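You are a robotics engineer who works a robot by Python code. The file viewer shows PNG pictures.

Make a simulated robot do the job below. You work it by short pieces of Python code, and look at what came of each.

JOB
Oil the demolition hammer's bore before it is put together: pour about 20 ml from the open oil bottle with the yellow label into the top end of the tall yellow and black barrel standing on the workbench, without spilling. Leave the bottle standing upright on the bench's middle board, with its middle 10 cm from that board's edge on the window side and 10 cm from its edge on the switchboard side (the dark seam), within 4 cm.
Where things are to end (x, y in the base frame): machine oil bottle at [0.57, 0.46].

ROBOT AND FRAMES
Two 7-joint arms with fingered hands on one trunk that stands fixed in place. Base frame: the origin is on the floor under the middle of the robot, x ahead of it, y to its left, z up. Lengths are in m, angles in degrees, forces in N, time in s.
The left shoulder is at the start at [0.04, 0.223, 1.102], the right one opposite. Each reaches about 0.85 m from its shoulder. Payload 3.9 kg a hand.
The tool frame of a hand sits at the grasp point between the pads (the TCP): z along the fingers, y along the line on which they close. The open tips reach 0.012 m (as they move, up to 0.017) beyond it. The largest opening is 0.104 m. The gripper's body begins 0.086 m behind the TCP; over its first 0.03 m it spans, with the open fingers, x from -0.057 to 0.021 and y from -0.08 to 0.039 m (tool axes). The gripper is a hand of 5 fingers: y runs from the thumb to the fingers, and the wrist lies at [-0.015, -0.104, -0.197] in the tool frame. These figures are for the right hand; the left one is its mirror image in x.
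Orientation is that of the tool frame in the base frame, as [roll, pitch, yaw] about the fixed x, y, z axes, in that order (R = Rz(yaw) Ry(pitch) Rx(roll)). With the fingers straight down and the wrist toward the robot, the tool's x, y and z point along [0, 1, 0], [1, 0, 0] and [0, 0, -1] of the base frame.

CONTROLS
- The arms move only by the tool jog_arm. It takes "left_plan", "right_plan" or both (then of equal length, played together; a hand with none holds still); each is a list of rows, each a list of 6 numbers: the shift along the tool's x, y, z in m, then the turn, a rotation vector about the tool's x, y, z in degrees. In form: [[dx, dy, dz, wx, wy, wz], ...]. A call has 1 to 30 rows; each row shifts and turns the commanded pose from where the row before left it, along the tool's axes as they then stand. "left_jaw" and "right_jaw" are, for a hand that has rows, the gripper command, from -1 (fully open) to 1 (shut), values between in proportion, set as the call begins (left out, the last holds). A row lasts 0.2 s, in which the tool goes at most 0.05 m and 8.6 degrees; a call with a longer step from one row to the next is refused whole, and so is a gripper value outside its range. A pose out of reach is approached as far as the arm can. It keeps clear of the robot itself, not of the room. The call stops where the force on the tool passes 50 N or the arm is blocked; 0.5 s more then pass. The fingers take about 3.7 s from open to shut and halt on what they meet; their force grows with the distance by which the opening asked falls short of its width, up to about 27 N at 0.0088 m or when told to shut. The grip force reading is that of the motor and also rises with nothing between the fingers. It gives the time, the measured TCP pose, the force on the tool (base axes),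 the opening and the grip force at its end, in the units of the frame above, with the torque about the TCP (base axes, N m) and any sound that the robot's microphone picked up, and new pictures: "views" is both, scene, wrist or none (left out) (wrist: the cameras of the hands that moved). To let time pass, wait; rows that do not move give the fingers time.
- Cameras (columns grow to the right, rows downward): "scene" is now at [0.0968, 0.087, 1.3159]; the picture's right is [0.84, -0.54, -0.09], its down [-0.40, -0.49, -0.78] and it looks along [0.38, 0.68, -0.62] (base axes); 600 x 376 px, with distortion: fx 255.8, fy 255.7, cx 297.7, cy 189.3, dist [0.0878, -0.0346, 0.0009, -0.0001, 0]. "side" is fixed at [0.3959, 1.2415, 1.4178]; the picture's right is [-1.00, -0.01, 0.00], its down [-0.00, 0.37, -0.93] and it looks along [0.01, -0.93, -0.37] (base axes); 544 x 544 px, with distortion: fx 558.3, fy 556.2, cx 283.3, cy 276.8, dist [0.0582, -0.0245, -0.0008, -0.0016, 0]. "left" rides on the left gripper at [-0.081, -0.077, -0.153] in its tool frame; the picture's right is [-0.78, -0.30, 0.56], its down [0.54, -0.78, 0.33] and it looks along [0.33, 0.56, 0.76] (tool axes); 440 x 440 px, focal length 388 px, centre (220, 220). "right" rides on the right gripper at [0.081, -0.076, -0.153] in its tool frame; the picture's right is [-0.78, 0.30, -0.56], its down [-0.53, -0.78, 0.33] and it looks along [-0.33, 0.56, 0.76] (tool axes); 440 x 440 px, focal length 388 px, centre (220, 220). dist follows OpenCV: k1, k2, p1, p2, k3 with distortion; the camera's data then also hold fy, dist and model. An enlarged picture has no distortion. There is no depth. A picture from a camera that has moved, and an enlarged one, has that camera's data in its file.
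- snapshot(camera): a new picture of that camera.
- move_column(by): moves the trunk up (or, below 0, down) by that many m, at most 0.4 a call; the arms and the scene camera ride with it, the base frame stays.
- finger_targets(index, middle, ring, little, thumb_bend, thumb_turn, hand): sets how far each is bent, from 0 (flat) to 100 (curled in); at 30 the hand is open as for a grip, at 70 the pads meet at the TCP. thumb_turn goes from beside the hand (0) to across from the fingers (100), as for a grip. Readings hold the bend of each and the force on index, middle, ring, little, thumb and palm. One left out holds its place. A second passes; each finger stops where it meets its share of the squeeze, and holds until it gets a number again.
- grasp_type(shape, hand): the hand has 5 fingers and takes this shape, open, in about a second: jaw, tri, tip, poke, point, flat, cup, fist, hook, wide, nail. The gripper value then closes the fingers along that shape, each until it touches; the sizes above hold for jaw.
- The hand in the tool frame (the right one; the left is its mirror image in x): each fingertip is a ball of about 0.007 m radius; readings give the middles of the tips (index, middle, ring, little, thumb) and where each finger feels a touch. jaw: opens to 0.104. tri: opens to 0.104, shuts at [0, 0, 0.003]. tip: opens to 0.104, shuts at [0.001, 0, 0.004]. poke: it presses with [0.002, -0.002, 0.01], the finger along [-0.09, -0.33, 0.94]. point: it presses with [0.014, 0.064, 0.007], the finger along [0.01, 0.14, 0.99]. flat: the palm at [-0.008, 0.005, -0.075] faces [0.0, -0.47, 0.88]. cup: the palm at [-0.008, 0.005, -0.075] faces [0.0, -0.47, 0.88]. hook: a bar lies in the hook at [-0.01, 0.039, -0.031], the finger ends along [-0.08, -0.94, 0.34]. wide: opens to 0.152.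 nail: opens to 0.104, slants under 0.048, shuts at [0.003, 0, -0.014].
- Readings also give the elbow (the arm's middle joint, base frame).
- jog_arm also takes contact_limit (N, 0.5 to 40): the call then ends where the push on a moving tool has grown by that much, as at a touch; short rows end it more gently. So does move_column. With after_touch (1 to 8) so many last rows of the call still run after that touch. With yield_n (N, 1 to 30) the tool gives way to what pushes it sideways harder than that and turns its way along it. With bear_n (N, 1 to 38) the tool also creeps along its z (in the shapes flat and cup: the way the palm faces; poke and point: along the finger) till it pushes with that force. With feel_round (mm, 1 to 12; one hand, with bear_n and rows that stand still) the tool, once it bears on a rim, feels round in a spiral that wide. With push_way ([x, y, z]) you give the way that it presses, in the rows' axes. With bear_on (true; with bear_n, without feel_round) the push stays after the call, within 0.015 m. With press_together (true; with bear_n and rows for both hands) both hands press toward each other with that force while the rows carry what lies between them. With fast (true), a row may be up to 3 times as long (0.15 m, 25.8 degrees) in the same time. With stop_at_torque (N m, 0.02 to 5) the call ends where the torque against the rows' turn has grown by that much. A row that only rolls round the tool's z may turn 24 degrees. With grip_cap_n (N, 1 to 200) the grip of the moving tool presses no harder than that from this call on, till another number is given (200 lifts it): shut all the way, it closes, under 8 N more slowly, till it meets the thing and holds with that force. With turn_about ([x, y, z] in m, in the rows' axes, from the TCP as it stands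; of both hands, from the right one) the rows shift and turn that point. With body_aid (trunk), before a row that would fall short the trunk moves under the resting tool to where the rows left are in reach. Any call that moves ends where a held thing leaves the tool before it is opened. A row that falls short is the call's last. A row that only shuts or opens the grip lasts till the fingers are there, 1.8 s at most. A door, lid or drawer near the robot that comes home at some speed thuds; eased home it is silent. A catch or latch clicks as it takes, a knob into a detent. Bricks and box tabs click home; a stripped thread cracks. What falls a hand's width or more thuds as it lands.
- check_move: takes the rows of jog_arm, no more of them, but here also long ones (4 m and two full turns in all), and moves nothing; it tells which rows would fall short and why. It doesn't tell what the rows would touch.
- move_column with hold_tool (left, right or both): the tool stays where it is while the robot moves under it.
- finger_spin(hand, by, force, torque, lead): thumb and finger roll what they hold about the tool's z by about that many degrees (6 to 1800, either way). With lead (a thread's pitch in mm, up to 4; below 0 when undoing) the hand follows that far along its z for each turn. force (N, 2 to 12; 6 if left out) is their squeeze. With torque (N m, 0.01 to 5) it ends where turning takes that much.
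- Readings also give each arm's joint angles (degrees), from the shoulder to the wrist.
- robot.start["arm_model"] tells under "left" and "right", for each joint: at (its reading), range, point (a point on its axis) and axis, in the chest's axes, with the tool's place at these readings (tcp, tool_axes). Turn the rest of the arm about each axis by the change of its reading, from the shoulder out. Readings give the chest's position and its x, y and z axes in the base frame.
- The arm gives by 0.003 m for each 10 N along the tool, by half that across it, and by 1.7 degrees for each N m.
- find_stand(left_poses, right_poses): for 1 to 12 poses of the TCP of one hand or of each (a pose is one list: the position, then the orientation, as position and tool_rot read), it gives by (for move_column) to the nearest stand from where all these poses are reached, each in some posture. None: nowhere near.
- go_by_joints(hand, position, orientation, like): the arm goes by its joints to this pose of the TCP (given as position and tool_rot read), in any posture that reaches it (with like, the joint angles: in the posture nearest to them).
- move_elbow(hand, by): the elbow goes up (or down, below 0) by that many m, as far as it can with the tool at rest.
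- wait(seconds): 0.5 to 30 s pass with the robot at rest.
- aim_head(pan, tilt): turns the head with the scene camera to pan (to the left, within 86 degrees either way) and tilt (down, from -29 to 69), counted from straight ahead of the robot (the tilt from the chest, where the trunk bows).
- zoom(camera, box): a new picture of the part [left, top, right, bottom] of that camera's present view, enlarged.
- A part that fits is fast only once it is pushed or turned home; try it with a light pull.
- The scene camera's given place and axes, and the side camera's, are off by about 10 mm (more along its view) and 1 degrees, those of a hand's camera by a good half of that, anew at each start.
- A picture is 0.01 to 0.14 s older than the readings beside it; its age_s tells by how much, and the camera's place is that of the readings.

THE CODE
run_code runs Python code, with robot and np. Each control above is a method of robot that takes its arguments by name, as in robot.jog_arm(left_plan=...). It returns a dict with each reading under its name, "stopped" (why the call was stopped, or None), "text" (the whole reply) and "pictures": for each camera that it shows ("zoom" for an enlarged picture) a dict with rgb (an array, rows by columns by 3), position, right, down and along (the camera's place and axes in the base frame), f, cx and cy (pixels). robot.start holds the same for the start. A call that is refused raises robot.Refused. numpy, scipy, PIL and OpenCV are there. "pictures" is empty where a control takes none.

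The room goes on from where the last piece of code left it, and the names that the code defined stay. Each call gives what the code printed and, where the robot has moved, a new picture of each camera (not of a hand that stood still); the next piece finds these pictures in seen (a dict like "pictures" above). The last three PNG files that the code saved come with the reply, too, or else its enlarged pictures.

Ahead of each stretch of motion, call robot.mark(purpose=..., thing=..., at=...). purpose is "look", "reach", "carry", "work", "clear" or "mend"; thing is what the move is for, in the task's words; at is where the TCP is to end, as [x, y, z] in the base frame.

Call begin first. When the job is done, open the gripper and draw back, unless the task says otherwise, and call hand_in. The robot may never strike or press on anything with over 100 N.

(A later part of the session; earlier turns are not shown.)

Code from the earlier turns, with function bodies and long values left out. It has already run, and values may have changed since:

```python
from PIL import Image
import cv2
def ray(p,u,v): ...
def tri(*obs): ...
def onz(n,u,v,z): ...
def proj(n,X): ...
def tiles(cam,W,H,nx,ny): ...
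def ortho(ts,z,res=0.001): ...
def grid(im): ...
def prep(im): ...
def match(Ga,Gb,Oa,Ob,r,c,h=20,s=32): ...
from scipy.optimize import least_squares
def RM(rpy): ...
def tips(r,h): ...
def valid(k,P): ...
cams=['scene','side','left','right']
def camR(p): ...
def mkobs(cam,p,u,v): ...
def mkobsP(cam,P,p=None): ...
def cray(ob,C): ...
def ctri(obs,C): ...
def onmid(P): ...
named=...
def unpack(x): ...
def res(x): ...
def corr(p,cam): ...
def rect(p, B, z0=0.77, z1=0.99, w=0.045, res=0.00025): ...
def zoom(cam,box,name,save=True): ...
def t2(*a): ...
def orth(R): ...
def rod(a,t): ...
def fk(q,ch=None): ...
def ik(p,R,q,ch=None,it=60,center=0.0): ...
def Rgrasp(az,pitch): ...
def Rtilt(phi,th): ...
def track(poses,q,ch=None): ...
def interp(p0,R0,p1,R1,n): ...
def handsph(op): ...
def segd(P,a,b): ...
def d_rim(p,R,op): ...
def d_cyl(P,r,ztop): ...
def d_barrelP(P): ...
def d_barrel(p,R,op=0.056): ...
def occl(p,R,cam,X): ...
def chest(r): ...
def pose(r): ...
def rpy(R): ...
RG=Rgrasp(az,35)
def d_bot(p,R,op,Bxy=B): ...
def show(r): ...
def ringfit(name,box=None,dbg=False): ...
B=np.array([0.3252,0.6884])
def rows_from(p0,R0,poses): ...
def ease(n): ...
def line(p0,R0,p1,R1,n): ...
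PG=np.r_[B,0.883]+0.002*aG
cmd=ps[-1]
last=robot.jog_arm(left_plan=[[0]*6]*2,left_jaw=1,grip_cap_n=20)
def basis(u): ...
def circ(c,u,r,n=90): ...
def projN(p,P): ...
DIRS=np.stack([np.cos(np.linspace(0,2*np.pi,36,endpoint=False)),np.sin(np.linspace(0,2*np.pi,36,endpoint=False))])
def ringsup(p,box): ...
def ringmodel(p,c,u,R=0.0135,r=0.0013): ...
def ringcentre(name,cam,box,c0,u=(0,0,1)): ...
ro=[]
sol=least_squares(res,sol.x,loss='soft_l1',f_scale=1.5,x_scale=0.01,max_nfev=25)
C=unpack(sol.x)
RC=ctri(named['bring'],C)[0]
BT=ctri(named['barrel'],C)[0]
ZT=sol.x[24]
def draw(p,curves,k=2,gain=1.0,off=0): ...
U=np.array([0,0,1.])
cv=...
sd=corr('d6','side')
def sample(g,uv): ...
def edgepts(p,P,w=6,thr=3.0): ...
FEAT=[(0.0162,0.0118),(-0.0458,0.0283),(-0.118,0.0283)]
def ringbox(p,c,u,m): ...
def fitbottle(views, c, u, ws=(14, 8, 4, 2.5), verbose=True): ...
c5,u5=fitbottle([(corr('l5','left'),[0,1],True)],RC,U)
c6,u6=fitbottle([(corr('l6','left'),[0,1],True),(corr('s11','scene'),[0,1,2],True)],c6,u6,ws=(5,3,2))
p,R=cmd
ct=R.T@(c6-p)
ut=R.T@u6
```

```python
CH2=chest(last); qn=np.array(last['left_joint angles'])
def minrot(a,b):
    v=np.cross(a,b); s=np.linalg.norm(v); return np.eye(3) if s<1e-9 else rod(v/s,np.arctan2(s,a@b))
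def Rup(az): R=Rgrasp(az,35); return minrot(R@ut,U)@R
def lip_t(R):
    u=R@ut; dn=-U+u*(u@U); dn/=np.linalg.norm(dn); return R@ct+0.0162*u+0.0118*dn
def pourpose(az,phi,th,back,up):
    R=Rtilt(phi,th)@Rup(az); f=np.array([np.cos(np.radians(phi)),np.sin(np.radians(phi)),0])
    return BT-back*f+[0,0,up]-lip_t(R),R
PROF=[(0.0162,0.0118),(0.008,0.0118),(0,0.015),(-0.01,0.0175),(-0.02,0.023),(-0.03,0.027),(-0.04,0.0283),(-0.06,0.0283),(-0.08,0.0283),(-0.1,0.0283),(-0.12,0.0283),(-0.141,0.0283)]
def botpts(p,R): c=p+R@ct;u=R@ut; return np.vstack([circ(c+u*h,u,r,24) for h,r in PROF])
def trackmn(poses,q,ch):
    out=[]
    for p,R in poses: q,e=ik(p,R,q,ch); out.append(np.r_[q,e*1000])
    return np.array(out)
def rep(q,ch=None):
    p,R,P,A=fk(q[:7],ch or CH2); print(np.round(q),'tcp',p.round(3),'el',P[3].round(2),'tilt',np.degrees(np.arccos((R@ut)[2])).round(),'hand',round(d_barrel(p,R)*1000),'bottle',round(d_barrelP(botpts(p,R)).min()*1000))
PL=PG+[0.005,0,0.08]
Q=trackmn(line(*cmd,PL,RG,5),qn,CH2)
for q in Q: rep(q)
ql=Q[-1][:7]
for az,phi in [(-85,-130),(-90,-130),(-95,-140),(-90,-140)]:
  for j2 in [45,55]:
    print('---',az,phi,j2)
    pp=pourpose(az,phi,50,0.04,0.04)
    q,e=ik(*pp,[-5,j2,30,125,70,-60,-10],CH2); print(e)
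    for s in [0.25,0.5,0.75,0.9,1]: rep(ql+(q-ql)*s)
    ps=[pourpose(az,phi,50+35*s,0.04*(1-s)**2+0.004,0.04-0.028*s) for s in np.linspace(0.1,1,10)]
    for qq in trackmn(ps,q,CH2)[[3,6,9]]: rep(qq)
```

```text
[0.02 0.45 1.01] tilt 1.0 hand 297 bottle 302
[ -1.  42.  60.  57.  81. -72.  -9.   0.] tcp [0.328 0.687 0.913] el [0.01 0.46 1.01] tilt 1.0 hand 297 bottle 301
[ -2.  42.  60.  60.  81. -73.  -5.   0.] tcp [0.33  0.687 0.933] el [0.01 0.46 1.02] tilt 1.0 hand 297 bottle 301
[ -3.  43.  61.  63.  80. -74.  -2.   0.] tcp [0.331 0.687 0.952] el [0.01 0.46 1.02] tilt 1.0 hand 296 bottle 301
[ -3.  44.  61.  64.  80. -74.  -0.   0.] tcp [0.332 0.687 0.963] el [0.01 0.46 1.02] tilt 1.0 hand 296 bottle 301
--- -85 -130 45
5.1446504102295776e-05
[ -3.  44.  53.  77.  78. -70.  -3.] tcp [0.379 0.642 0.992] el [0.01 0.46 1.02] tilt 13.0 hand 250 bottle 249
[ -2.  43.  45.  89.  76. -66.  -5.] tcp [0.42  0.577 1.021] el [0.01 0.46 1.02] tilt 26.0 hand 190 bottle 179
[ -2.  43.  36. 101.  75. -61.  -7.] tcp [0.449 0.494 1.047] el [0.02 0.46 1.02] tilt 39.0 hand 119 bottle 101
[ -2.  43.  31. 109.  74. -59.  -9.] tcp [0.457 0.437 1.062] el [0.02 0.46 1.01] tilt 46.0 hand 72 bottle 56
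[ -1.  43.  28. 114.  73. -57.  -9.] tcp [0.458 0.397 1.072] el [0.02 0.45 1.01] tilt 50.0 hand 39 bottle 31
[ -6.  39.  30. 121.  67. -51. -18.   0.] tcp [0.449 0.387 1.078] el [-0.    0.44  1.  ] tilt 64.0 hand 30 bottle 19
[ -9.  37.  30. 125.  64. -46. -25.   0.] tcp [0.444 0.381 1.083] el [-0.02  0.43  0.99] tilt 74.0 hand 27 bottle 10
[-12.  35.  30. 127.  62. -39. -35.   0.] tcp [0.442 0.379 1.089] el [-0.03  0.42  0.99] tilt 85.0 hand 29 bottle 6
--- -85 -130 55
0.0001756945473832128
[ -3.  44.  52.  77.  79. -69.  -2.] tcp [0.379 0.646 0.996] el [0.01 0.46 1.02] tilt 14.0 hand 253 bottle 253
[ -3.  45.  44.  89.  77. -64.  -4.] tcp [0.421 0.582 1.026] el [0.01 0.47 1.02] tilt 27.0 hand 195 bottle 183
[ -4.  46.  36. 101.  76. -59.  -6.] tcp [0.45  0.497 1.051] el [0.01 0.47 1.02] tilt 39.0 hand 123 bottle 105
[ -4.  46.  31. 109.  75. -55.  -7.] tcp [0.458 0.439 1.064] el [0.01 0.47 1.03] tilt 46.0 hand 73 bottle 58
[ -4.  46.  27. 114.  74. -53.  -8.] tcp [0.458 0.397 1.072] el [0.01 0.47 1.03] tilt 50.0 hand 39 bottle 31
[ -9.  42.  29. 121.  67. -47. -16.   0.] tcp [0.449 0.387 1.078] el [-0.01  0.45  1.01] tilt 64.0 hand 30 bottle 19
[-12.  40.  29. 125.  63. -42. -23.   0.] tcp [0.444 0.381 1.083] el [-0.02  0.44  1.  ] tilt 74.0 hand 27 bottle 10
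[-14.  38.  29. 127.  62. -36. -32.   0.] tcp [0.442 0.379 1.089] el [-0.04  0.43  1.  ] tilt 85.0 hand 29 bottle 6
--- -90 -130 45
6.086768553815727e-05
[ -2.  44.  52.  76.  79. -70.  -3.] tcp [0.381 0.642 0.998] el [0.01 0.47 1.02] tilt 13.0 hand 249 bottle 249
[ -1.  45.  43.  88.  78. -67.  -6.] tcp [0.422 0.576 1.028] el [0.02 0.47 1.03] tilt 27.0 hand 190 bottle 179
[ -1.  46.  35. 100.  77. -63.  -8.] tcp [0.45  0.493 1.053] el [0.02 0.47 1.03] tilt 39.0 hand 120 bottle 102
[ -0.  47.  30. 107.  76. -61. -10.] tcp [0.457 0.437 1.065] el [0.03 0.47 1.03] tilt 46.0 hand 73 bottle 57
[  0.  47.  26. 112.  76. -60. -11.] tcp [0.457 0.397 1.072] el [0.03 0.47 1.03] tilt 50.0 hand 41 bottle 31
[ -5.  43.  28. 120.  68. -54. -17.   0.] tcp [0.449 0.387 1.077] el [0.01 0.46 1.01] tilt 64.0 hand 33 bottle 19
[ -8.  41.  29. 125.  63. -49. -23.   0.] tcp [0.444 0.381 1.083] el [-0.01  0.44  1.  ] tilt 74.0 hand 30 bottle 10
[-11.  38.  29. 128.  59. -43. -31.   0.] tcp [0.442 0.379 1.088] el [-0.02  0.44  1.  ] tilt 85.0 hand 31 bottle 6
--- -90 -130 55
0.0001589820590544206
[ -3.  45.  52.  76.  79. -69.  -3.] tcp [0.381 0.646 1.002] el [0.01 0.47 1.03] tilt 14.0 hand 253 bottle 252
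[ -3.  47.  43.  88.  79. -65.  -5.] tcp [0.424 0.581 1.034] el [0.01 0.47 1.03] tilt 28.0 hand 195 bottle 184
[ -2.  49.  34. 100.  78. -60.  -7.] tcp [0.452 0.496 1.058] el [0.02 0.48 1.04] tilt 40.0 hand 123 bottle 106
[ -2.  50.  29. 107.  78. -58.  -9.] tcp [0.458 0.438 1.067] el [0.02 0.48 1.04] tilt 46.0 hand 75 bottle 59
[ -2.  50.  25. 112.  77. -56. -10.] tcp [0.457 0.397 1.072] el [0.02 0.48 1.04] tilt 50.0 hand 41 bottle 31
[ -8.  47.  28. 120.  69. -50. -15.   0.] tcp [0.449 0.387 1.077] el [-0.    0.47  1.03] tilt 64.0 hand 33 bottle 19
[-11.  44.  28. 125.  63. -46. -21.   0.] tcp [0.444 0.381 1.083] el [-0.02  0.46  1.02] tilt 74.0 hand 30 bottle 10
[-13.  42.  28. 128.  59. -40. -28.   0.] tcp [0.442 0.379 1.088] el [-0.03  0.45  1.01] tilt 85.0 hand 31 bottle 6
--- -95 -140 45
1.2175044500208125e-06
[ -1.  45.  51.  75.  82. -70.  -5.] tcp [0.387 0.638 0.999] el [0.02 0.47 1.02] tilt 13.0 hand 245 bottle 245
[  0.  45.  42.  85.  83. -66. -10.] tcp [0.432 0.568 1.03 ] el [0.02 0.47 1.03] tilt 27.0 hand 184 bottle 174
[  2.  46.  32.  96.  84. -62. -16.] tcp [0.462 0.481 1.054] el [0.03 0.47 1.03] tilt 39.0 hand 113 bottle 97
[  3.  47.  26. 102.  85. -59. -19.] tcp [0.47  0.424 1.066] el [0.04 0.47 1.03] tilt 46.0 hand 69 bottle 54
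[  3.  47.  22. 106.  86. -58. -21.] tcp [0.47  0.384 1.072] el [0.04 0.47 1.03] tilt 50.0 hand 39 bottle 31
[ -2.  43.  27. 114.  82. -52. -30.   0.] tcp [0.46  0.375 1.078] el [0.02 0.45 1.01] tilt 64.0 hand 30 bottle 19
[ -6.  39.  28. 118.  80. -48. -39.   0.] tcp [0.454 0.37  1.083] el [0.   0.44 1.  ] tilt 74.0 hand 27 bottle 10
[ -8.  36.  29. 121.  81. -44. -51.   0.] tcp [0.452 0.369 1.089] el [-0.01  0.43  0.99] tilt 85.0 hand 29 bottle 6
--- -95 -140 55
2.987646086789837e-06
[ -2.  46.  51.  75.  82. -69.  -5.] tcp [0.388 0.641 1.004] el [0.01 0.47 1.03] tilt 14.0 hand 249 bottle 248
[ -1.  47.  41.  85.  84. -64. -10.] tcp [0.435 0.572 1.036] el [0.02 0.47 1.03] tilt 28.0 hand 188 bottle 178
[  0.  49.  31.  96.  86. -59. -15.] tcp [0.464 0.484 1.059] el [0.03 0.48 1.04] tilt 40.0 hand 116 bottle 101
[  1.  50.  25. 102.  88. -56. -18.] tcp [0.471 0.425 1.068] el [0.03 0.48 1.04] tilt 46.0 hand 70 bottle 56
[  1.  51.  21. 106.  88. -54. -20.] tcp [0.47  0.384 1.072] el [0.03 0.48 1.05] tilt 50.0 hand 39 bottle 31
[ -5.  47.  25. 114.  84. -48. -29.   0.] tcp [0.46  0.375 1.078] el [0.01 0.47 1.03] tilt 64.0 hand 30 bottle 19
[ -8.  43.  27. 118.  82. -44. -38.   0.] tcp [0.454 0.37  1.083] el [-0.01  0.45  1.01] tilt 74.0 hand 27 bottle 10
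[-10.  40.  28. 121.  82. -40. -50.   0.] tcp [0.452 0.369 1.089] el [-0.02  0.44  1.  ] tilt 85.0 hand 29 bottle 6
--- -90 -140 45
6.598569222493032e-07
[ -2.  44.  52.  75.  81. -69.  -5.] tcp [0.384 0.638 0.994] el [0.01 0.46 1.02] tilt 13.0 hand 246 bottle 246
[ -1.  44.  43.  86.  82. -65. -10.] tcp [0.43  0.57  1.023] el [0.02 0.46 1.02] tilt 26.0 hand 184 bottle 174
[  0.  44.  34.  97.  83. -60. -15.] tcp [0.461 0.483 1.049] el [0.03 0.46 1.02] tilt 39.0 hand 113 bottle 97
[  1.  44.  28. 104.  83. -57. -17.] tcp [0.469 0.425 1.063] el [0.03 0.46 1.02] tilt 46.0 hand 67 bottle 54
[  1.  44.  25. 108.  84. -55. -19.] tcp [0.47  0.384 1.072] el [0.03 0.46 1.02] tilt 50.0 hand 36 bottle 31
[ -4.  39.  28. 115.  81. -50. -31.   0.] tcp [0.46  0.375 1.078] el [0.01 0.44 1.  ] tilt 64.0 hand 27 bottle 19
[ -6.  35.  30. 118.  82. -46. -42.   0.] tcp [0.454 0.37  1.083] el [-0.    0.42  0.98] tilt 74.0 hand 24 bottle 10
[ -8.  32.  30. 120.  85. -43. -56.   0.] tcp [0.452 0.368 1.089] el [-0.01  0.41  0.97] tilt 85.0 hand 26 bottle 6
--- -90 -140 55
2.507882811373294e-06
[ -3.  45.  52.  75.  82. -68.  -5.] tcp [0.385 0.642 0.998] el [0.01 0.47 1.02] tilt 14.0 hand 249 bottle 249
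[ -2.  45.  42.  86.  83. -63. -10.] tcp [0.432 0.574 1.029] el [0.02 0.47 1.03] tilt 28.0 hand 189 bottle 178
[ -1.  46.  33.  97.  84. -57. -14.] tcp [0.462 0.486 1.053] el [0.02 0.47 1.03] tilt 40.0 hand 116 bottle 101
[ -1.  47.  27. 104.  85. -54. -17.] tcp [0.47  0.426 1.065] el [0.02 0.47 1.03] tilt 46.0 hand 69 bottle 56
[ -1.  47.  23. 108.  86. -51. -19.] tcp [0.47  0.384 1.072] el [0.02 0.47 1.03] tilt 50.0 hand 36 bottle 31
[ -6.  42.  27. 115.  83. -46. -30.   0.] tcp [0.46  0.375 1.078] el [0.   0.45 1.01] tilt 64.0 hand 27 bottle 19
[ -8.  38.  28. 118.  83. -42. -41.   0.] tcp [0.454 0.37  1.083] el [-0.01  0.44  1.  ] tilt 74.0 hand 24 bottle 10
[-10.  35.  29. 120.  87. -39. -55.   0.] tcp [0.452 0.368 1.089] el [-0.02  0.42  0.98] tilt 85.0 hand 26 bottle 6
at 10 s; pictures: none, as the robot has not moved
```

```python
AZ,PHI=-93,-128
pp=pourpose(AZ,PHI,50,0.04,0.04)
robot.mark(purpose='carry',thing='machine oil bottle',at=pp[0].tolist())
ps=line(*cmd,PL,RG,5)
last=robot.jog_arm(left_plan=rows_from(*cmd,ps)); cmd=ps[-1]
print(last['stopped'],last['left_finger forces'],last['left_joint angles'],last['left_elbow'])
def inhand(name,extra=()):
    zoom('left',[110,150,330,370],name,save=False); p,R=pose(last)
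    c,u=fitbottle([(corr(name,'left'),[0,1],True)],p+R@ct,R@ut)
    if extra: c,u=fitbottle([(corr(name,'left'),[0,1],True)]+list(extra),c,u,ws=(5,3,2))
    return c,u,R.T@(c-p),R.T@u
c,u,ct1,ut1=inhand('l7'); print(ct1,ut1)
assert last['stopped'] is None and np.linalg.norm(ct1-ct)<0.006 and np.linalg.norm(ut1-ut)<0.1
ct,ut=ct1,ut1
pp=pourpose(AZ,PHI,50,0.04,0.04)
q,e=ik(*pp,[-4,64,24,112,75,-55,-8],chest(last)); ql=np.array(last['left_joint angles'])
for s in [0.25,0.5,0.75,1]: rep(ql+(q-ql)*s)
last=robot.go_by_joints(hand='left',position=pp[0].tolist(),orientation=rpy(pp[1]).tolist(),like=q.tolist()); cmd=pp
show(last); print(pp[0],rpy(pp[1]))
zoom('scene',[335,185,425,275],'s12'); zoom('side',[215,200,335,320],'d9'); zoom('left',[130,140,420,430],'l8')
```

```text
None [8.7, 7.1, 2.9, 0.1, 19.2, 0.0] [-3.4, 43.3, 61.3, 65.0, 80.1, -74.2, -0.1] [0.0076, 0.4584, 1.0236]
fit n 120 median 1.15
[-0.04320413  0.00029656 -0.03834191] [-0.81336965  0.00095102 -0.58174643]
[ -4.  47.  52.  77.  80. -69.  -2.] tcp [0.382 0.648 1.013] el [0.01 0.47 1.03] tilt 16.0 hand 256 bottle 257
[ -4.  51.  42.  88.  80. -64.  -4.] tcp [0.425 0.583 1.049] el [0.01 0.49 1.05] tilt 30.0 hand 198 bottle 191
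[ -5.  54.  32. 100.  81. -58.  -5.] tcp [0.452 0.496 1.068] el [0.01 0.5  1.06] tilt 41.0 hand 124 bottle 112
[ -5.  58.  23. 112.  81. -53.  -7.] tcp [0.452 0.396 1.071] el [0.01 0.51 1.08] tilt 50.0 hand 39 bottle 31
stopped None
time: 13.7
left_position: [0.4526, 0.3972, 1.0696]
left_tool_rot: [153.8, 9.2, 71.7]
left_force: [0.0, -0.7, -1.4]
left_ft_torque: [-0.05, 0.05, 0.0]
left_opening: 0.0442
left_grip_force: 20.3
left_shape: jaw
left_bend: [53.0, 51.0, 52.0, 56.0, 55.0, 100.0]
left_finger forces: [8.6, 6.9, 2.5, 0.0, 19.3, 0.0]
left_fingertips: [[-0.0057, 0.0286, 0.0041], [0.0107, 0.0325, 0.0045], [0.0286, 0.0299, 0.0009], [0.0428, 0.0267, -0.0117], [0.0, -0.031, 0.0028]]
left_touch: [[-0.0036, 0.0255, 0.0018], [0.0113, 0.0269, 0.0032], [0.0253, 0.026, 0.0025], -, [0.0001, -0.0264, 0.003]]
left_joint angles: [-4.9, 57.6, 22.9, 111.9, 80.4, -53.7, -6.9]
left_elbow: [0.0143, 0.5052, 1.0807]
trunk travel left (down, up): [-0.361, 0.03]
chest position: [-0.0269, 0.003, 1.2476]
chest axes: [[1.0, 0.0, -0.0043], [-0.0001, 1.0, -0.0023], [0.0043, 0.0023, 1.0]]
[0.45232684 0.39668161 1.07081262] [153.54151227   9.05791728  71.70916442]
at 14 s; pictures: scene, left, side, s12.png, d9.png, l8.png
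```

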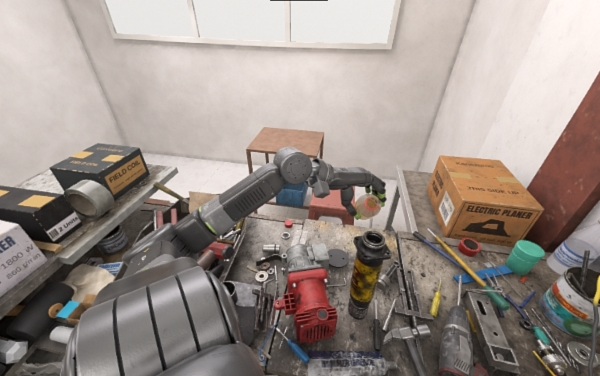

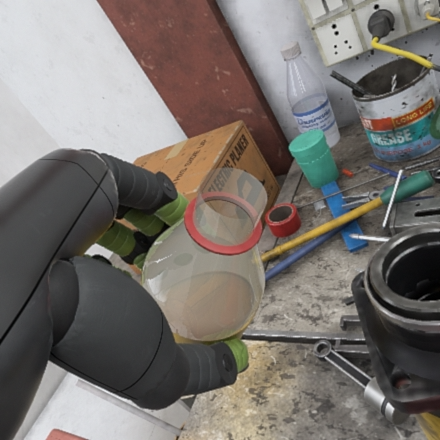

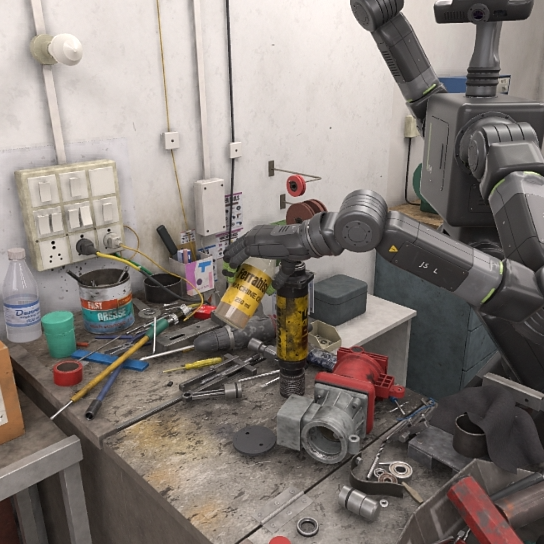

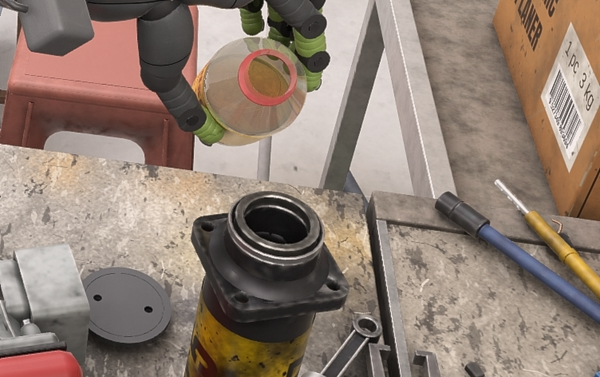

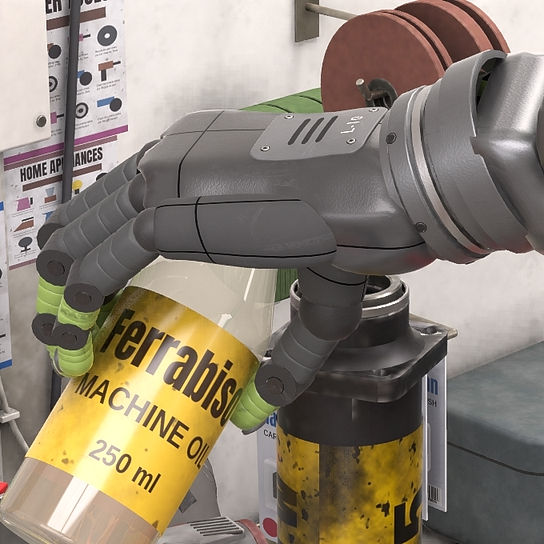

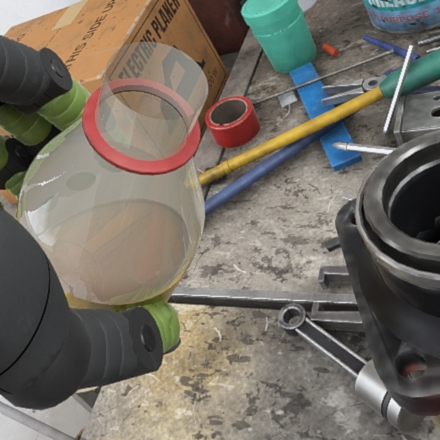

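```python
def ringsup(p,box):
    im=p['rgb'].astype(float); m=((im[...,0]-im[...,1]>0.24*im[...,0])&(abs(im[...,1]-im[...,2])<0.1*im[...,0])&(im[...,0]>90))
    mm=np.zeros_like(m); mm[box[1]:box[3],box[0]:box[2]]=1
    m=cv2.morphologyEx((m&mm).astype(np.uint8),cv2.MORPH_OPEN,np.ones((2,2),np.uint8),anchor=(0,0)) if False else (m&mm).astype(np.uint8)
    n,lab,st,_=cv2.connectedComponentsWithStats(m)
    if n<2: return None
    k=1+st[1:,4].argmax(); pts=np.argwhere(lab==k)[:,::-1]+0.5; return (pts@DIRS).max(0)
def boxat(cam,X,w,h):
    p=robot.snapshot(camera=cam)['pictures'][cam]; u,v=proj(corr(p,cam),X); return [int(u-w/2),int(v-h/2),int(u+w/2),int(v+h/2)]
LOG=[]
def measure(tag,c=None,u=None,ws=(10,6,4,2.5)):
    p,R=pose(last); c=p+R@ct if c is None else c; u=R@ut if u is None else u
    zoom('left',[110,150,330,370],tag+'l',False); zoom('scene',boxat('scene',c-0.035*u,130,82),tag+'s',False); zoom('side',boxat('side',c-0.055*u,110,110),tag+'d',False)
    V=[(corr(tag+'l','left'),[0,1],True),(corr(tag+'s','scene'),[0,1],True),(corr(tag+'d','side'),[1,2],False)]
    c,u=fitbottle(V,c,u,ws=ws)
    print(tag,'ring',c.round(4),'tilt %.2f az %.1f'%(np.degrees(np.arccos(u[2])),np.degrees(np.arctan2(u[1],u[0]))),'in tool',(R.T@(c-p)).round(4),(R.T@u).round(4))
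    cv=[(circ(c+u*h,u,r,48),(0,0,255)) for h,r in FEAT+[(0,0.0148),(-0.141,0.026)]]
    ims=[draw(v[0],cv,1) for v in V]; Image.fromarray(np.hstack([np.pad(i,((0,544-i.shape[0]),(0,0),(0,0))) for i in ims])).save('m.png')
    LOG.append((tag,last['time'],c,u)); return c,u
c,_=t2(('left','l8',141,127),('scene','s12',267,76)); c2,_=t2(('side','d9',108,483),('scene','s12',245,100)); print(c,c2,_)
p,R=pose(last)
c,u=fitbottle([(corr('l8','left'),[0,1],True)],c,R@ut,ws=(20,14,8,4)); print(c,u)
c,u=measure('A',c,u,ws=(20,10,6,4,2.5))
last=robot.wait(seconds=4); show(last)
c,u=measure('B',c,u)
```

```text
[0.424 0.37  1.114] [0.477 0.424 1.036] 1.8
fit n 185 median 0.43
[0.42181457 0.3693298  1.11554829] [-0.48899516 -0.51564431  0.70355858]
fit n 461 median 0.64
A ring [0.4232 0.3694 1.1149] tilt 45.10 az -133.2 in tool [-0.0424  0.     -0.0434] [-0.7472 -0.0053 -0.6646]
stopped None
time: 17.7
left_position: [0.4531, 0.3958, 1.0713]
left_tool_rot: [153.6, 9.1, 71.7]
left_force: [-0.4, -0.7, -1.3]
left_mean force: [-0.15, 0.06, -1.61]
left_ft_torque: [-0.04, 0.03, 0.0]
left_opening: 0.0438
left_grip_force: 19.9
left_shape: jaw
left_bend: [53.0, 51.0, 53.0, 56.0, 55.0, 100.0]
left_finger forces: [8.6, 7.0, 3.2, 0.0, 19.9, 0.0]
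left_fingertips: [[-0.0057, 0.0286, 0.0041], [0.0107, 0.0325, 0.0045], [0.0272, 0.0299, -0.0006], [0.0428, 0.0267, -0.0117], [0.0, -0.031, 0.0028]]
left_touch: [[-0.0047, 0.0259, 0.0017], [0.0112, 0.0266, 0.0035], [0.0258, 0.0269, 0.0021], -, [-0.0004, -0.0268, 0.0031]]
left_joint angles: [-4.8, 57.6, 22.9, 111.9, 80.2, -53.6, -7.0]
left_elbow: [0.0143, 0.5064, 1.0791]
trunk travel left (down, up): [-0.361, 0.03]
chest position: [-0.0269, 0.0031, 1.2476]
chest axes: [[1.0, 0.0, -0.0043], [0.0, 1.0, -0.0024], [0.0043, 0.0024, 1.0]]
fit n 433 median 0.59
B ring [0.4235 0.3696 1.1153] tilt 44.96 az -133.7 in tool [-0.0407 -0.0009 -0.0429] [-0.7421 -0.0059 -0.6703]
at 18 s; pictures: scene, side, m.png
```

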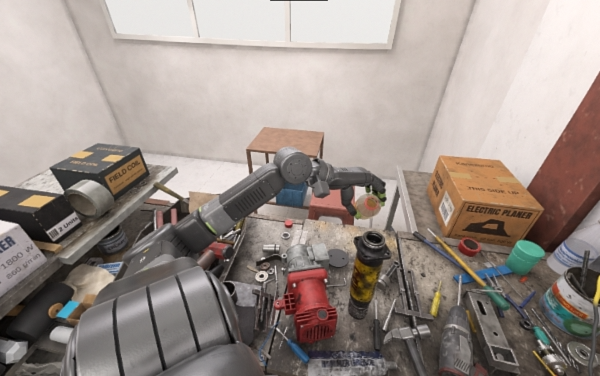

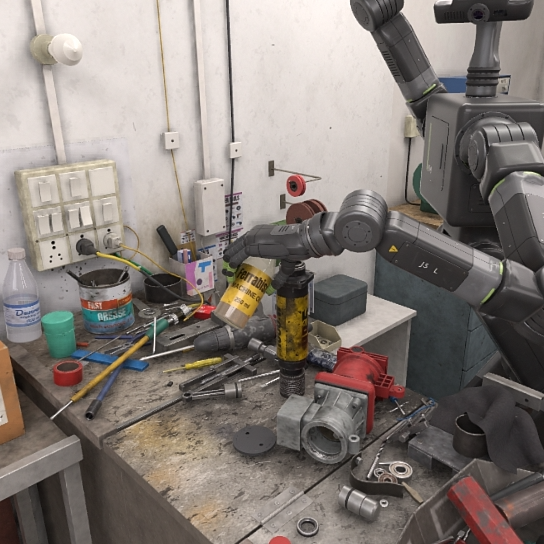

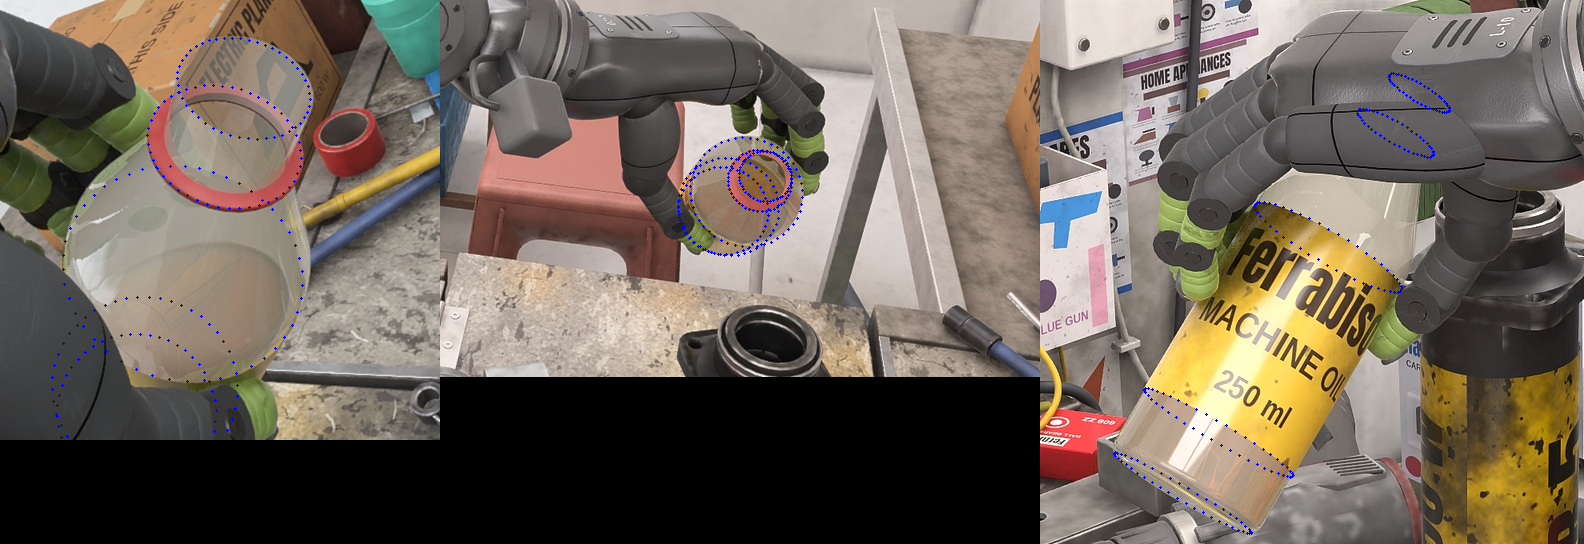

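```python
ct,ut=cmd[1].T@(c-cmd[0]),cmd[1].T@u; print(ct,ut)
HP=np.array([-0.139,-0.136,-0.041,-0.032,-0.024,-0.014,-0.002,0.0162]); RP=np.array([0.0245,0.0268,0.0268,0.0248,0.0212,0.0165,0.0108,0.0108])
hs=np.arange(HP[0]+0.0001,HP[-1],0.0002); rs=np.interp(hs,HP,RP)
def vol(th,lev):
    # lev: oil surface height over the ring's centre
    t=np.radians(max(th,0.01)); d=np.clip((lev-hs*np.cos(t))/np.sin(t)/rs,-1,1)
    return (rs**2*(np.pi-np.arccos(d)+d*np.sqrt(1-d*d))).sum()*0.0002*1e6
def liplev(th): t=np.radians(th); return HP[-1]*np.cos(t)-RP[-1]*np.sin(t)
from scipy.optimize import brentq
def level(th,V): return brentq(lambda l:vol(th,l)-V,-0.2,0.1)
V0=vol(0,-0.076); print('V0',V0,'full',vol(0,0.02))
for th in range(70,92,1): print(th,round(vol(th,liplev(th)),1),round((level(th,V0)-liplev(th))*1000,1),end=' | ')
def outline(c,u,lev,step=10):
    th=np.arccos(u[2]); up=U-u*u[2]; up/=np.linalg.norm(up); sd=np.cross(u,up); d=(lev-hs*np.cos(th))/np.sin(th); ok=np.abs(d)<rs
    h,dd,w=hs[ok],d[ok],np.sqrt(rs[ok]**2-d[ok]**2); P=c+np.outer(h,u)+np.outer(dd,up)
    L=np.vstack([P+np.outer(w,sd),(P-np.outer(w,sd))[::-1]]); s=np.r_[0,np.cumsum(np.linalg.norm(np.diff(L,axis=0),axis=1))]; t=np.arange(0,s[-1],0.0003*step)
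    return np.stack([np.interp(t,s,L[:,i]) for i in range(3)],1)
th=np.degrees(np.arccos(u[2]))
bc=[(circ(BT,U,0.0157,48),(0,255,0)),(circ(BT,U,0.0205,48),(0,255,0))]
zoom('left',[130,170,310,350],'l9',False); zoom('left',[300,210,440,350],'l10',False); zoom('scene',boxat('scene',BT,100,62),'s13',False)
Image.fromarray(draw(corr('l9','left'),[(outline(c,u,level(th,V0)),(255,0,0))],2,2.5,80)).save('a.png')
a=draw(corr('l10','left'),bc,1,1.5); b=draw(corr('s13','scene'),bc,2,1.5)[150:590,350:850]
Image.fromarray(np.hstack([a,b])).save('b.png')
```

```text
[-0.04135779  0.0002439  -0.04285191] [-0.74158185 -0.00507918 -0.67084317]
V0 141.58996021945515 full 277.7328195665718
70 241.0 -20.9 | 71 237.0 -19.2 | 72 232.6 -17.6 | 73 227.6 -15.9 | 74 221.9 -14.2 | 75 215.5 -12.6 | 76 208.1 -10.9 | 77 199.6 -9.3 | 78 190.4 -7.6 | 79 180.6 -6.0 | 80 170.4 -4.4 | 81 159.9 -2.8 | 82 149.3 -1.1 | 83 138.5 0.4 | 84 127.7 2.0 | 85 116.9 3.6 | 86 106.2 5.1 | 87 95.5 6.6 | 88 85.1 8.1 | 89 74.8 9.7 | 90 64.8 11.2 | 91 55.2 12.7 |
at 18 s; pictures: a.png, b.png
```

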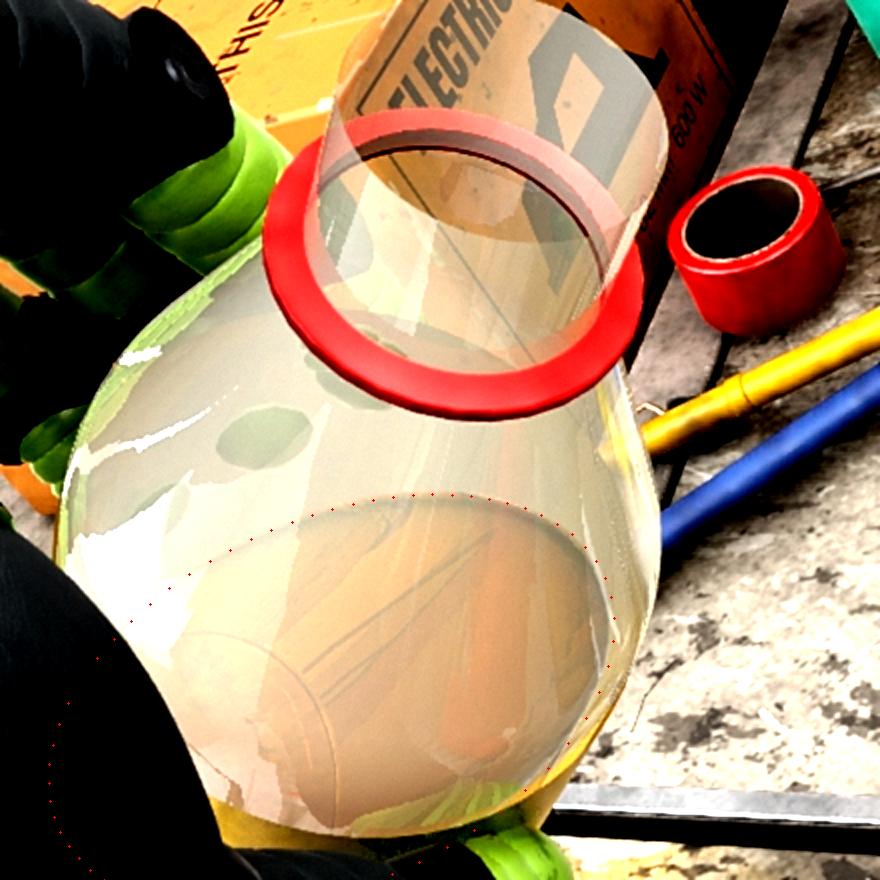

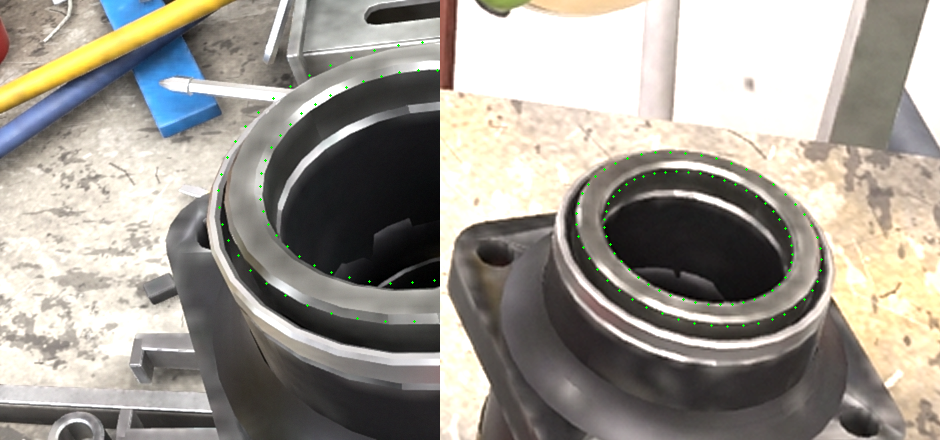

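```python
AZ,PHI=-95,-130
F=np.array([np.cos(np.radians(PHI)),np.sin(np.radians(PHI)),0]); SD=np.cross(U,F)
def lippath(c0,c1,n):
    l0=c0[0]+lip_t(c0[1]); l1=c1[0]+lip_t(c1[1])
    return [(l-lip_t(R),R) for l,R in line(l0,c0[1],l1,c1[1],n)]
tg=pourpose(AZ,PHI,76,0.005,0.017)
ps=lippath(cmd,tg,14); CH2=chest(last)
Q=trackmn(ps+[pourpose(AZ,PHI,86,0.005,0.013)],np.array(last['left_joint angles']),CH2)
for q in Q[[2,5,8,11,13,14]]: rep(q)
m=min(min(d_barrelP(botpts(*p)).min(),d_barrel(*p)) for p in ps); print(m); assert m>0.006
robot.mark(purpose='work',thing='pour oil from the bottle into the barrel',at=pourpose(AZ,PHI,85,0.005,0.013)[0].tolist())
last=robot.jog_arm(left_plan=rows_from(*cmd,ps)); cmd=ps[-1]; show(last); print(cmd[0],rpy(cmd[1]))
c,u=measure('C',ws=(16,10,6,4,2.5))
def lipw(c,u):
    dn=-U+u*u[2]; dn/=np.linalg.norm(dn); return c+0.0162*u+0.0118*dn
def liprep(c,u): d=lipw(c,u)-BT; print('lip fwd,side,up mm',(np.array([d@F,d@SD,d[2]])*1000).round(1))
liprep(c,u)
def oilpic(tag,c,u,Vs):
    th=np.degrees(np.arccos(u[2])); zoom('left',[120,160,300,340],tag+'o',False); zoom('scene',boxat('scene',c-0.015*u,100,62),tag+'p',False)
    cv=[(outline(c,u,level(th,V)),col) for V,col in zip(Vs,[(255,0,0),(0,0,255)])]
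    Image.fromarray(draw(corr(tag+'o','left'),cv,2,2.2,70)).save('a.png'); Image.fromarray(draw(corr(tag+'p','scene'),cv+bc,3,2.0,50)[100:1050,450:1350]).save('b.png')
oilpic('C',c,u,[V0,V0-20])
```

```text
[ -7.  56.  25. 115.  77. -52.  -8.   0.] tcp [0.451 0.395 1.072] el [0.01 0.5  1.07] tilt 50.0 hand 39 bottle 29
[-10.  54.  26. 119.  69. -49.  -9.   0.] tcp [0.449 0.392 1.073] el [-0.    0.5   1.06] tilt 58.0 hand 37 bottle 23
[-12.  52.  26. 124.  61. -47. -10.   0.] tcp [0.446 0.387 1.076] el [-0.01  0.49  1.05] tilt 66.0 hand 33 bottle 17
[-14.  50.  26. 128.  53. -45. -12.   0.] tcp [0.442 0.382 1.079] el [-0.02  0.48  1.04] tilt 73.0 hand 29 bottle 9
[-14.  49.  26. 129.  50. -45. -13.   0.] tcp [0.441 0.38  1.08 ] el [-0.02  0.47  1.04] tilt 76.0 hand 28 bottle 7
[-16.  46.  26. 132.  44. -40. -17.   0.] tcp [0.441 0.38  1.089] el [-0.03  0.47  1.03] tilt 86.0 hand 33 bottle 8
0.006569991826287072
stopped None
time: 20.8
left_position: [0.4392, 0.3795, 1.0797]
left_tool_rot: [143.6, -20.4, 74.6]
left_force: [0.8, -0.8, -1.1]
left_ft_torque: [-0.04, 0.03, 0.0]
left_opening: 0.0435
left_grip_force: 19.8
left_shape: jaw
left_bend: [54.0, 52.0, 54.0, 58.0, 55.0, 99.0]
left_finger forces: [10.5, 6.7, 1.6, 0.0, 21.0, 0.0]
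left_fingertips: [[-0.0075, 0.0287, 0.0032], [0.0102, 0.0306, 0.0041], [0.0288, 0.0287, 0.0], [0.0429, 0.0251, -0.0122], [-0.002, -0.0318, 0.0034]]
left_touch: [[-0.0049, 0.0253, 0.0021], [0.0099, 0.0258, 0.0036], [0.0252, 0.0237, 0.0019], -, [-0.0026, -0.0272, 0.0033]]
left_joint angles: [-13.6, 48.6, 25.5, 129.7, 49.7, -45.2, -11.6]
left_elbow: [-0.0203, 0.4767, 1.0396]
left joints allow a turn about the tool's z of: [270.0, -90.0]
trunk travel left (down, up): [-0.361, 0.03]
chest position: [-0.0272, 0.0027, 1.2476]
chest axes: [[1.0, 0.0, -0.0041], [0.0, 1.0, -0.0021], [0.0041, 0.0021, 1.0]]
[0.44081318 0.37967485 1.07966372] [143.59832878 -20.58434706  74.48830601]
fit n 387 median 0.72
C ring [0.4009 0.3359 1.0973] tilt 75.71 az -129.0 in tool [-0.0428  0.0002 -0.043 ] [-0.7463  0.0087 -0.6656]
lip fwd,side,up mm [-2.6 -0.3 16.8]
at 21 s; pictures: scene, left, side, m.png, a.png, b.png
```

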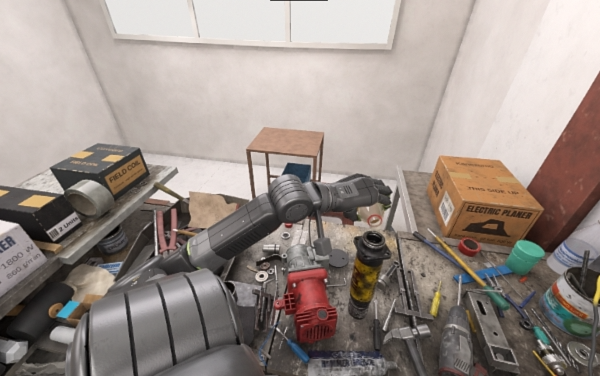

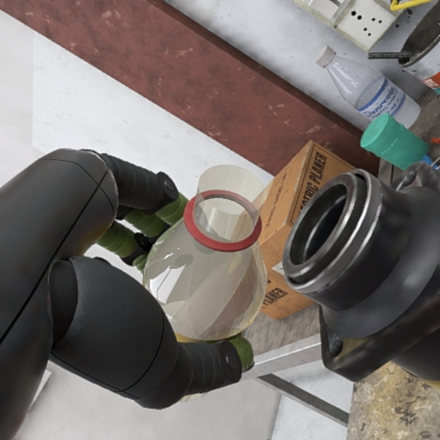

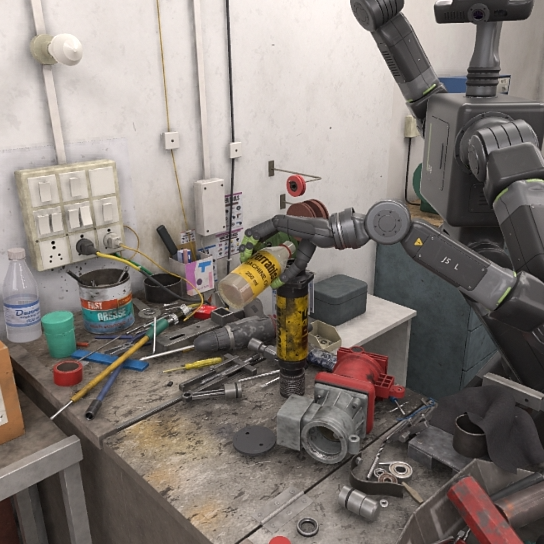

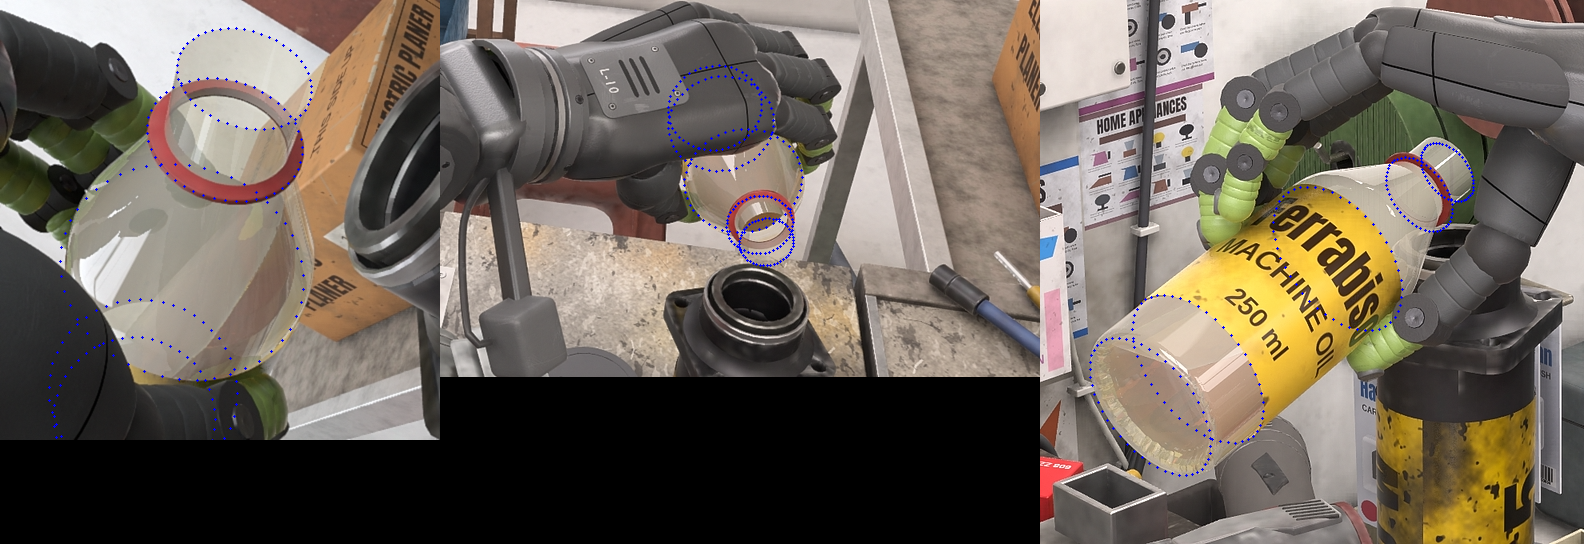

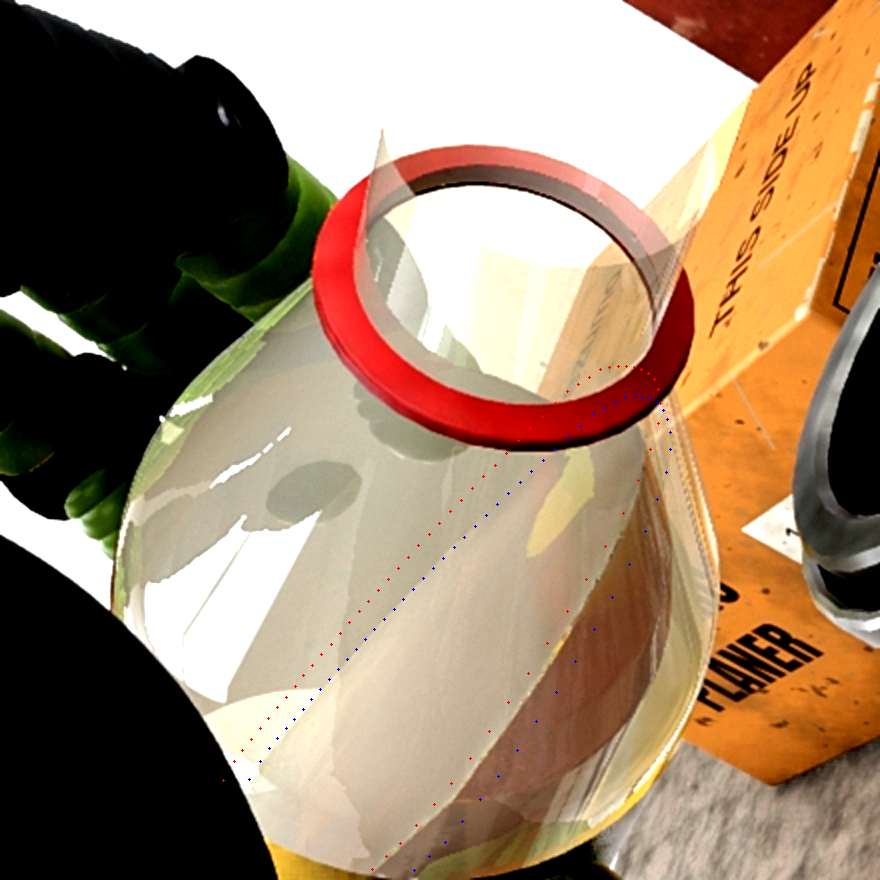

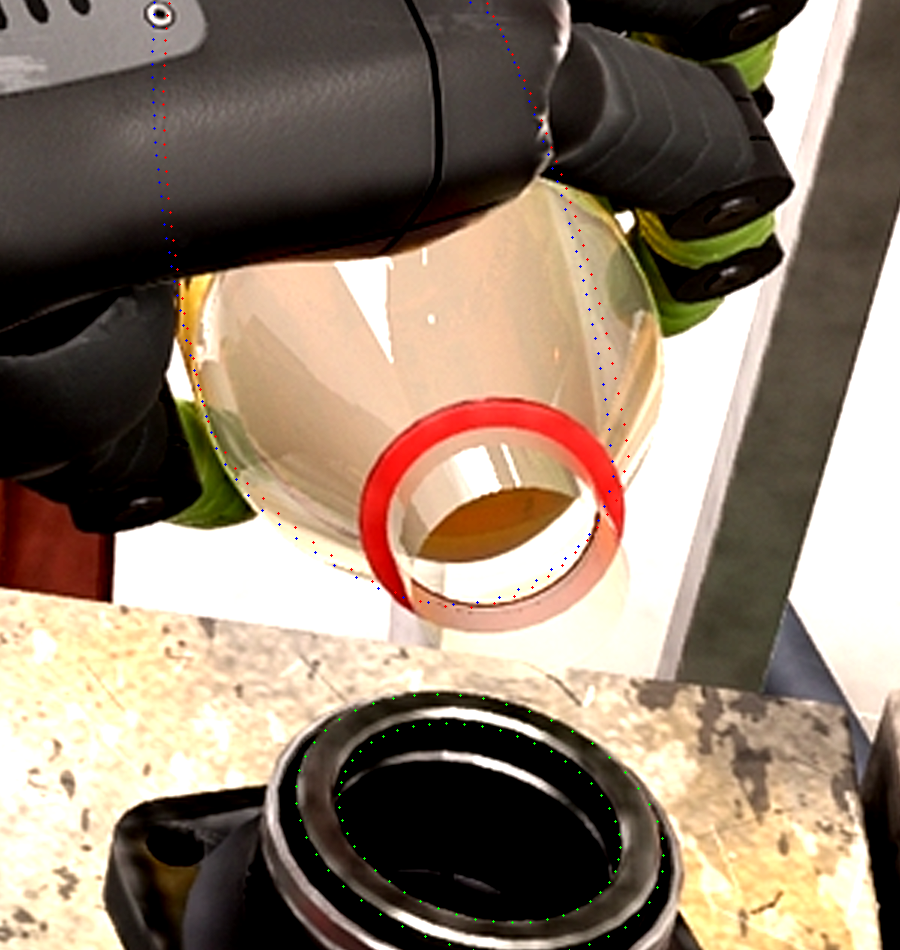

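```python
ct,ut=cmd[1].T@(c-cmd[0]),cmd[1].T@u
def tiltby(dth,back,up,n):
    R=Rtilt(PHI,dth)@cmd[1]; tg=(BT-back*F+[0,0,up]-lip_t(R),R); return lippath(cmd,tg,n)
ps=tiltby(6.2,0.004,0.0135,9)
print(min(d_barrelP(botpts(*p)).min() for p in ps))
last=robot.jog_arm(left_plan=rows_from(*cmd,ps)); cmd=ps[-1]; print(last['stopped'],last['time'],last['left_position'],last['left_tool_rot'],cmd[0],rpy(cmd[1]),last['left_elbow'])
zoom('left',[170,140,350,320],'q',False)
c,u=measure('D'); liprep(c,u)
def oilpic(tag,c,u,Vs):
    th=np.degrees(np.arccos(u[2])); zoom('left',[150,150,340,340],tag+'o',False); zoom('scene',boxat('scene',c-0.0*u,100,62),tag+'p',False)
    cv=[(outline(c,u,level(th,V)),col) for V,col in zip(Vs,[(255,0,0),(0,0,255)])]
    Image.fromarray(draw(corr(tag+'o','left'),cv,2,1.5,40)).save('a.png'); Image.fromarray(draw(corr(tag+'p','scene'),cv+bc,3,1.4,30)[200:1100,500:1300]).save('b.png')
oilpic('D',c,u,[V0,V0-20])
```

```text
0.0051196262026619475
None 23.7 [0.4414, 0.3797, 1.0871] [140.7, -26.0, 75.8] [0.4423711  0.38107472 1.0847792 ] [140.73845468 -26.20211252  75.62535346] [-0.0279, 0.4692, 1.0369]
fit n 331 median 0.46
D ring [0.4028 0.3371 1.098 ] tilt 80.97 az -128.6 in tool [-0.0409 -0.0005 -0.0419] [-0.7396  0.0234 -0.6726]
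lip fwd,side,up mm [-5.5  0.6 15.9]
at 24 s; pictures: scene, left, side, m.png, a.png, b.png
```

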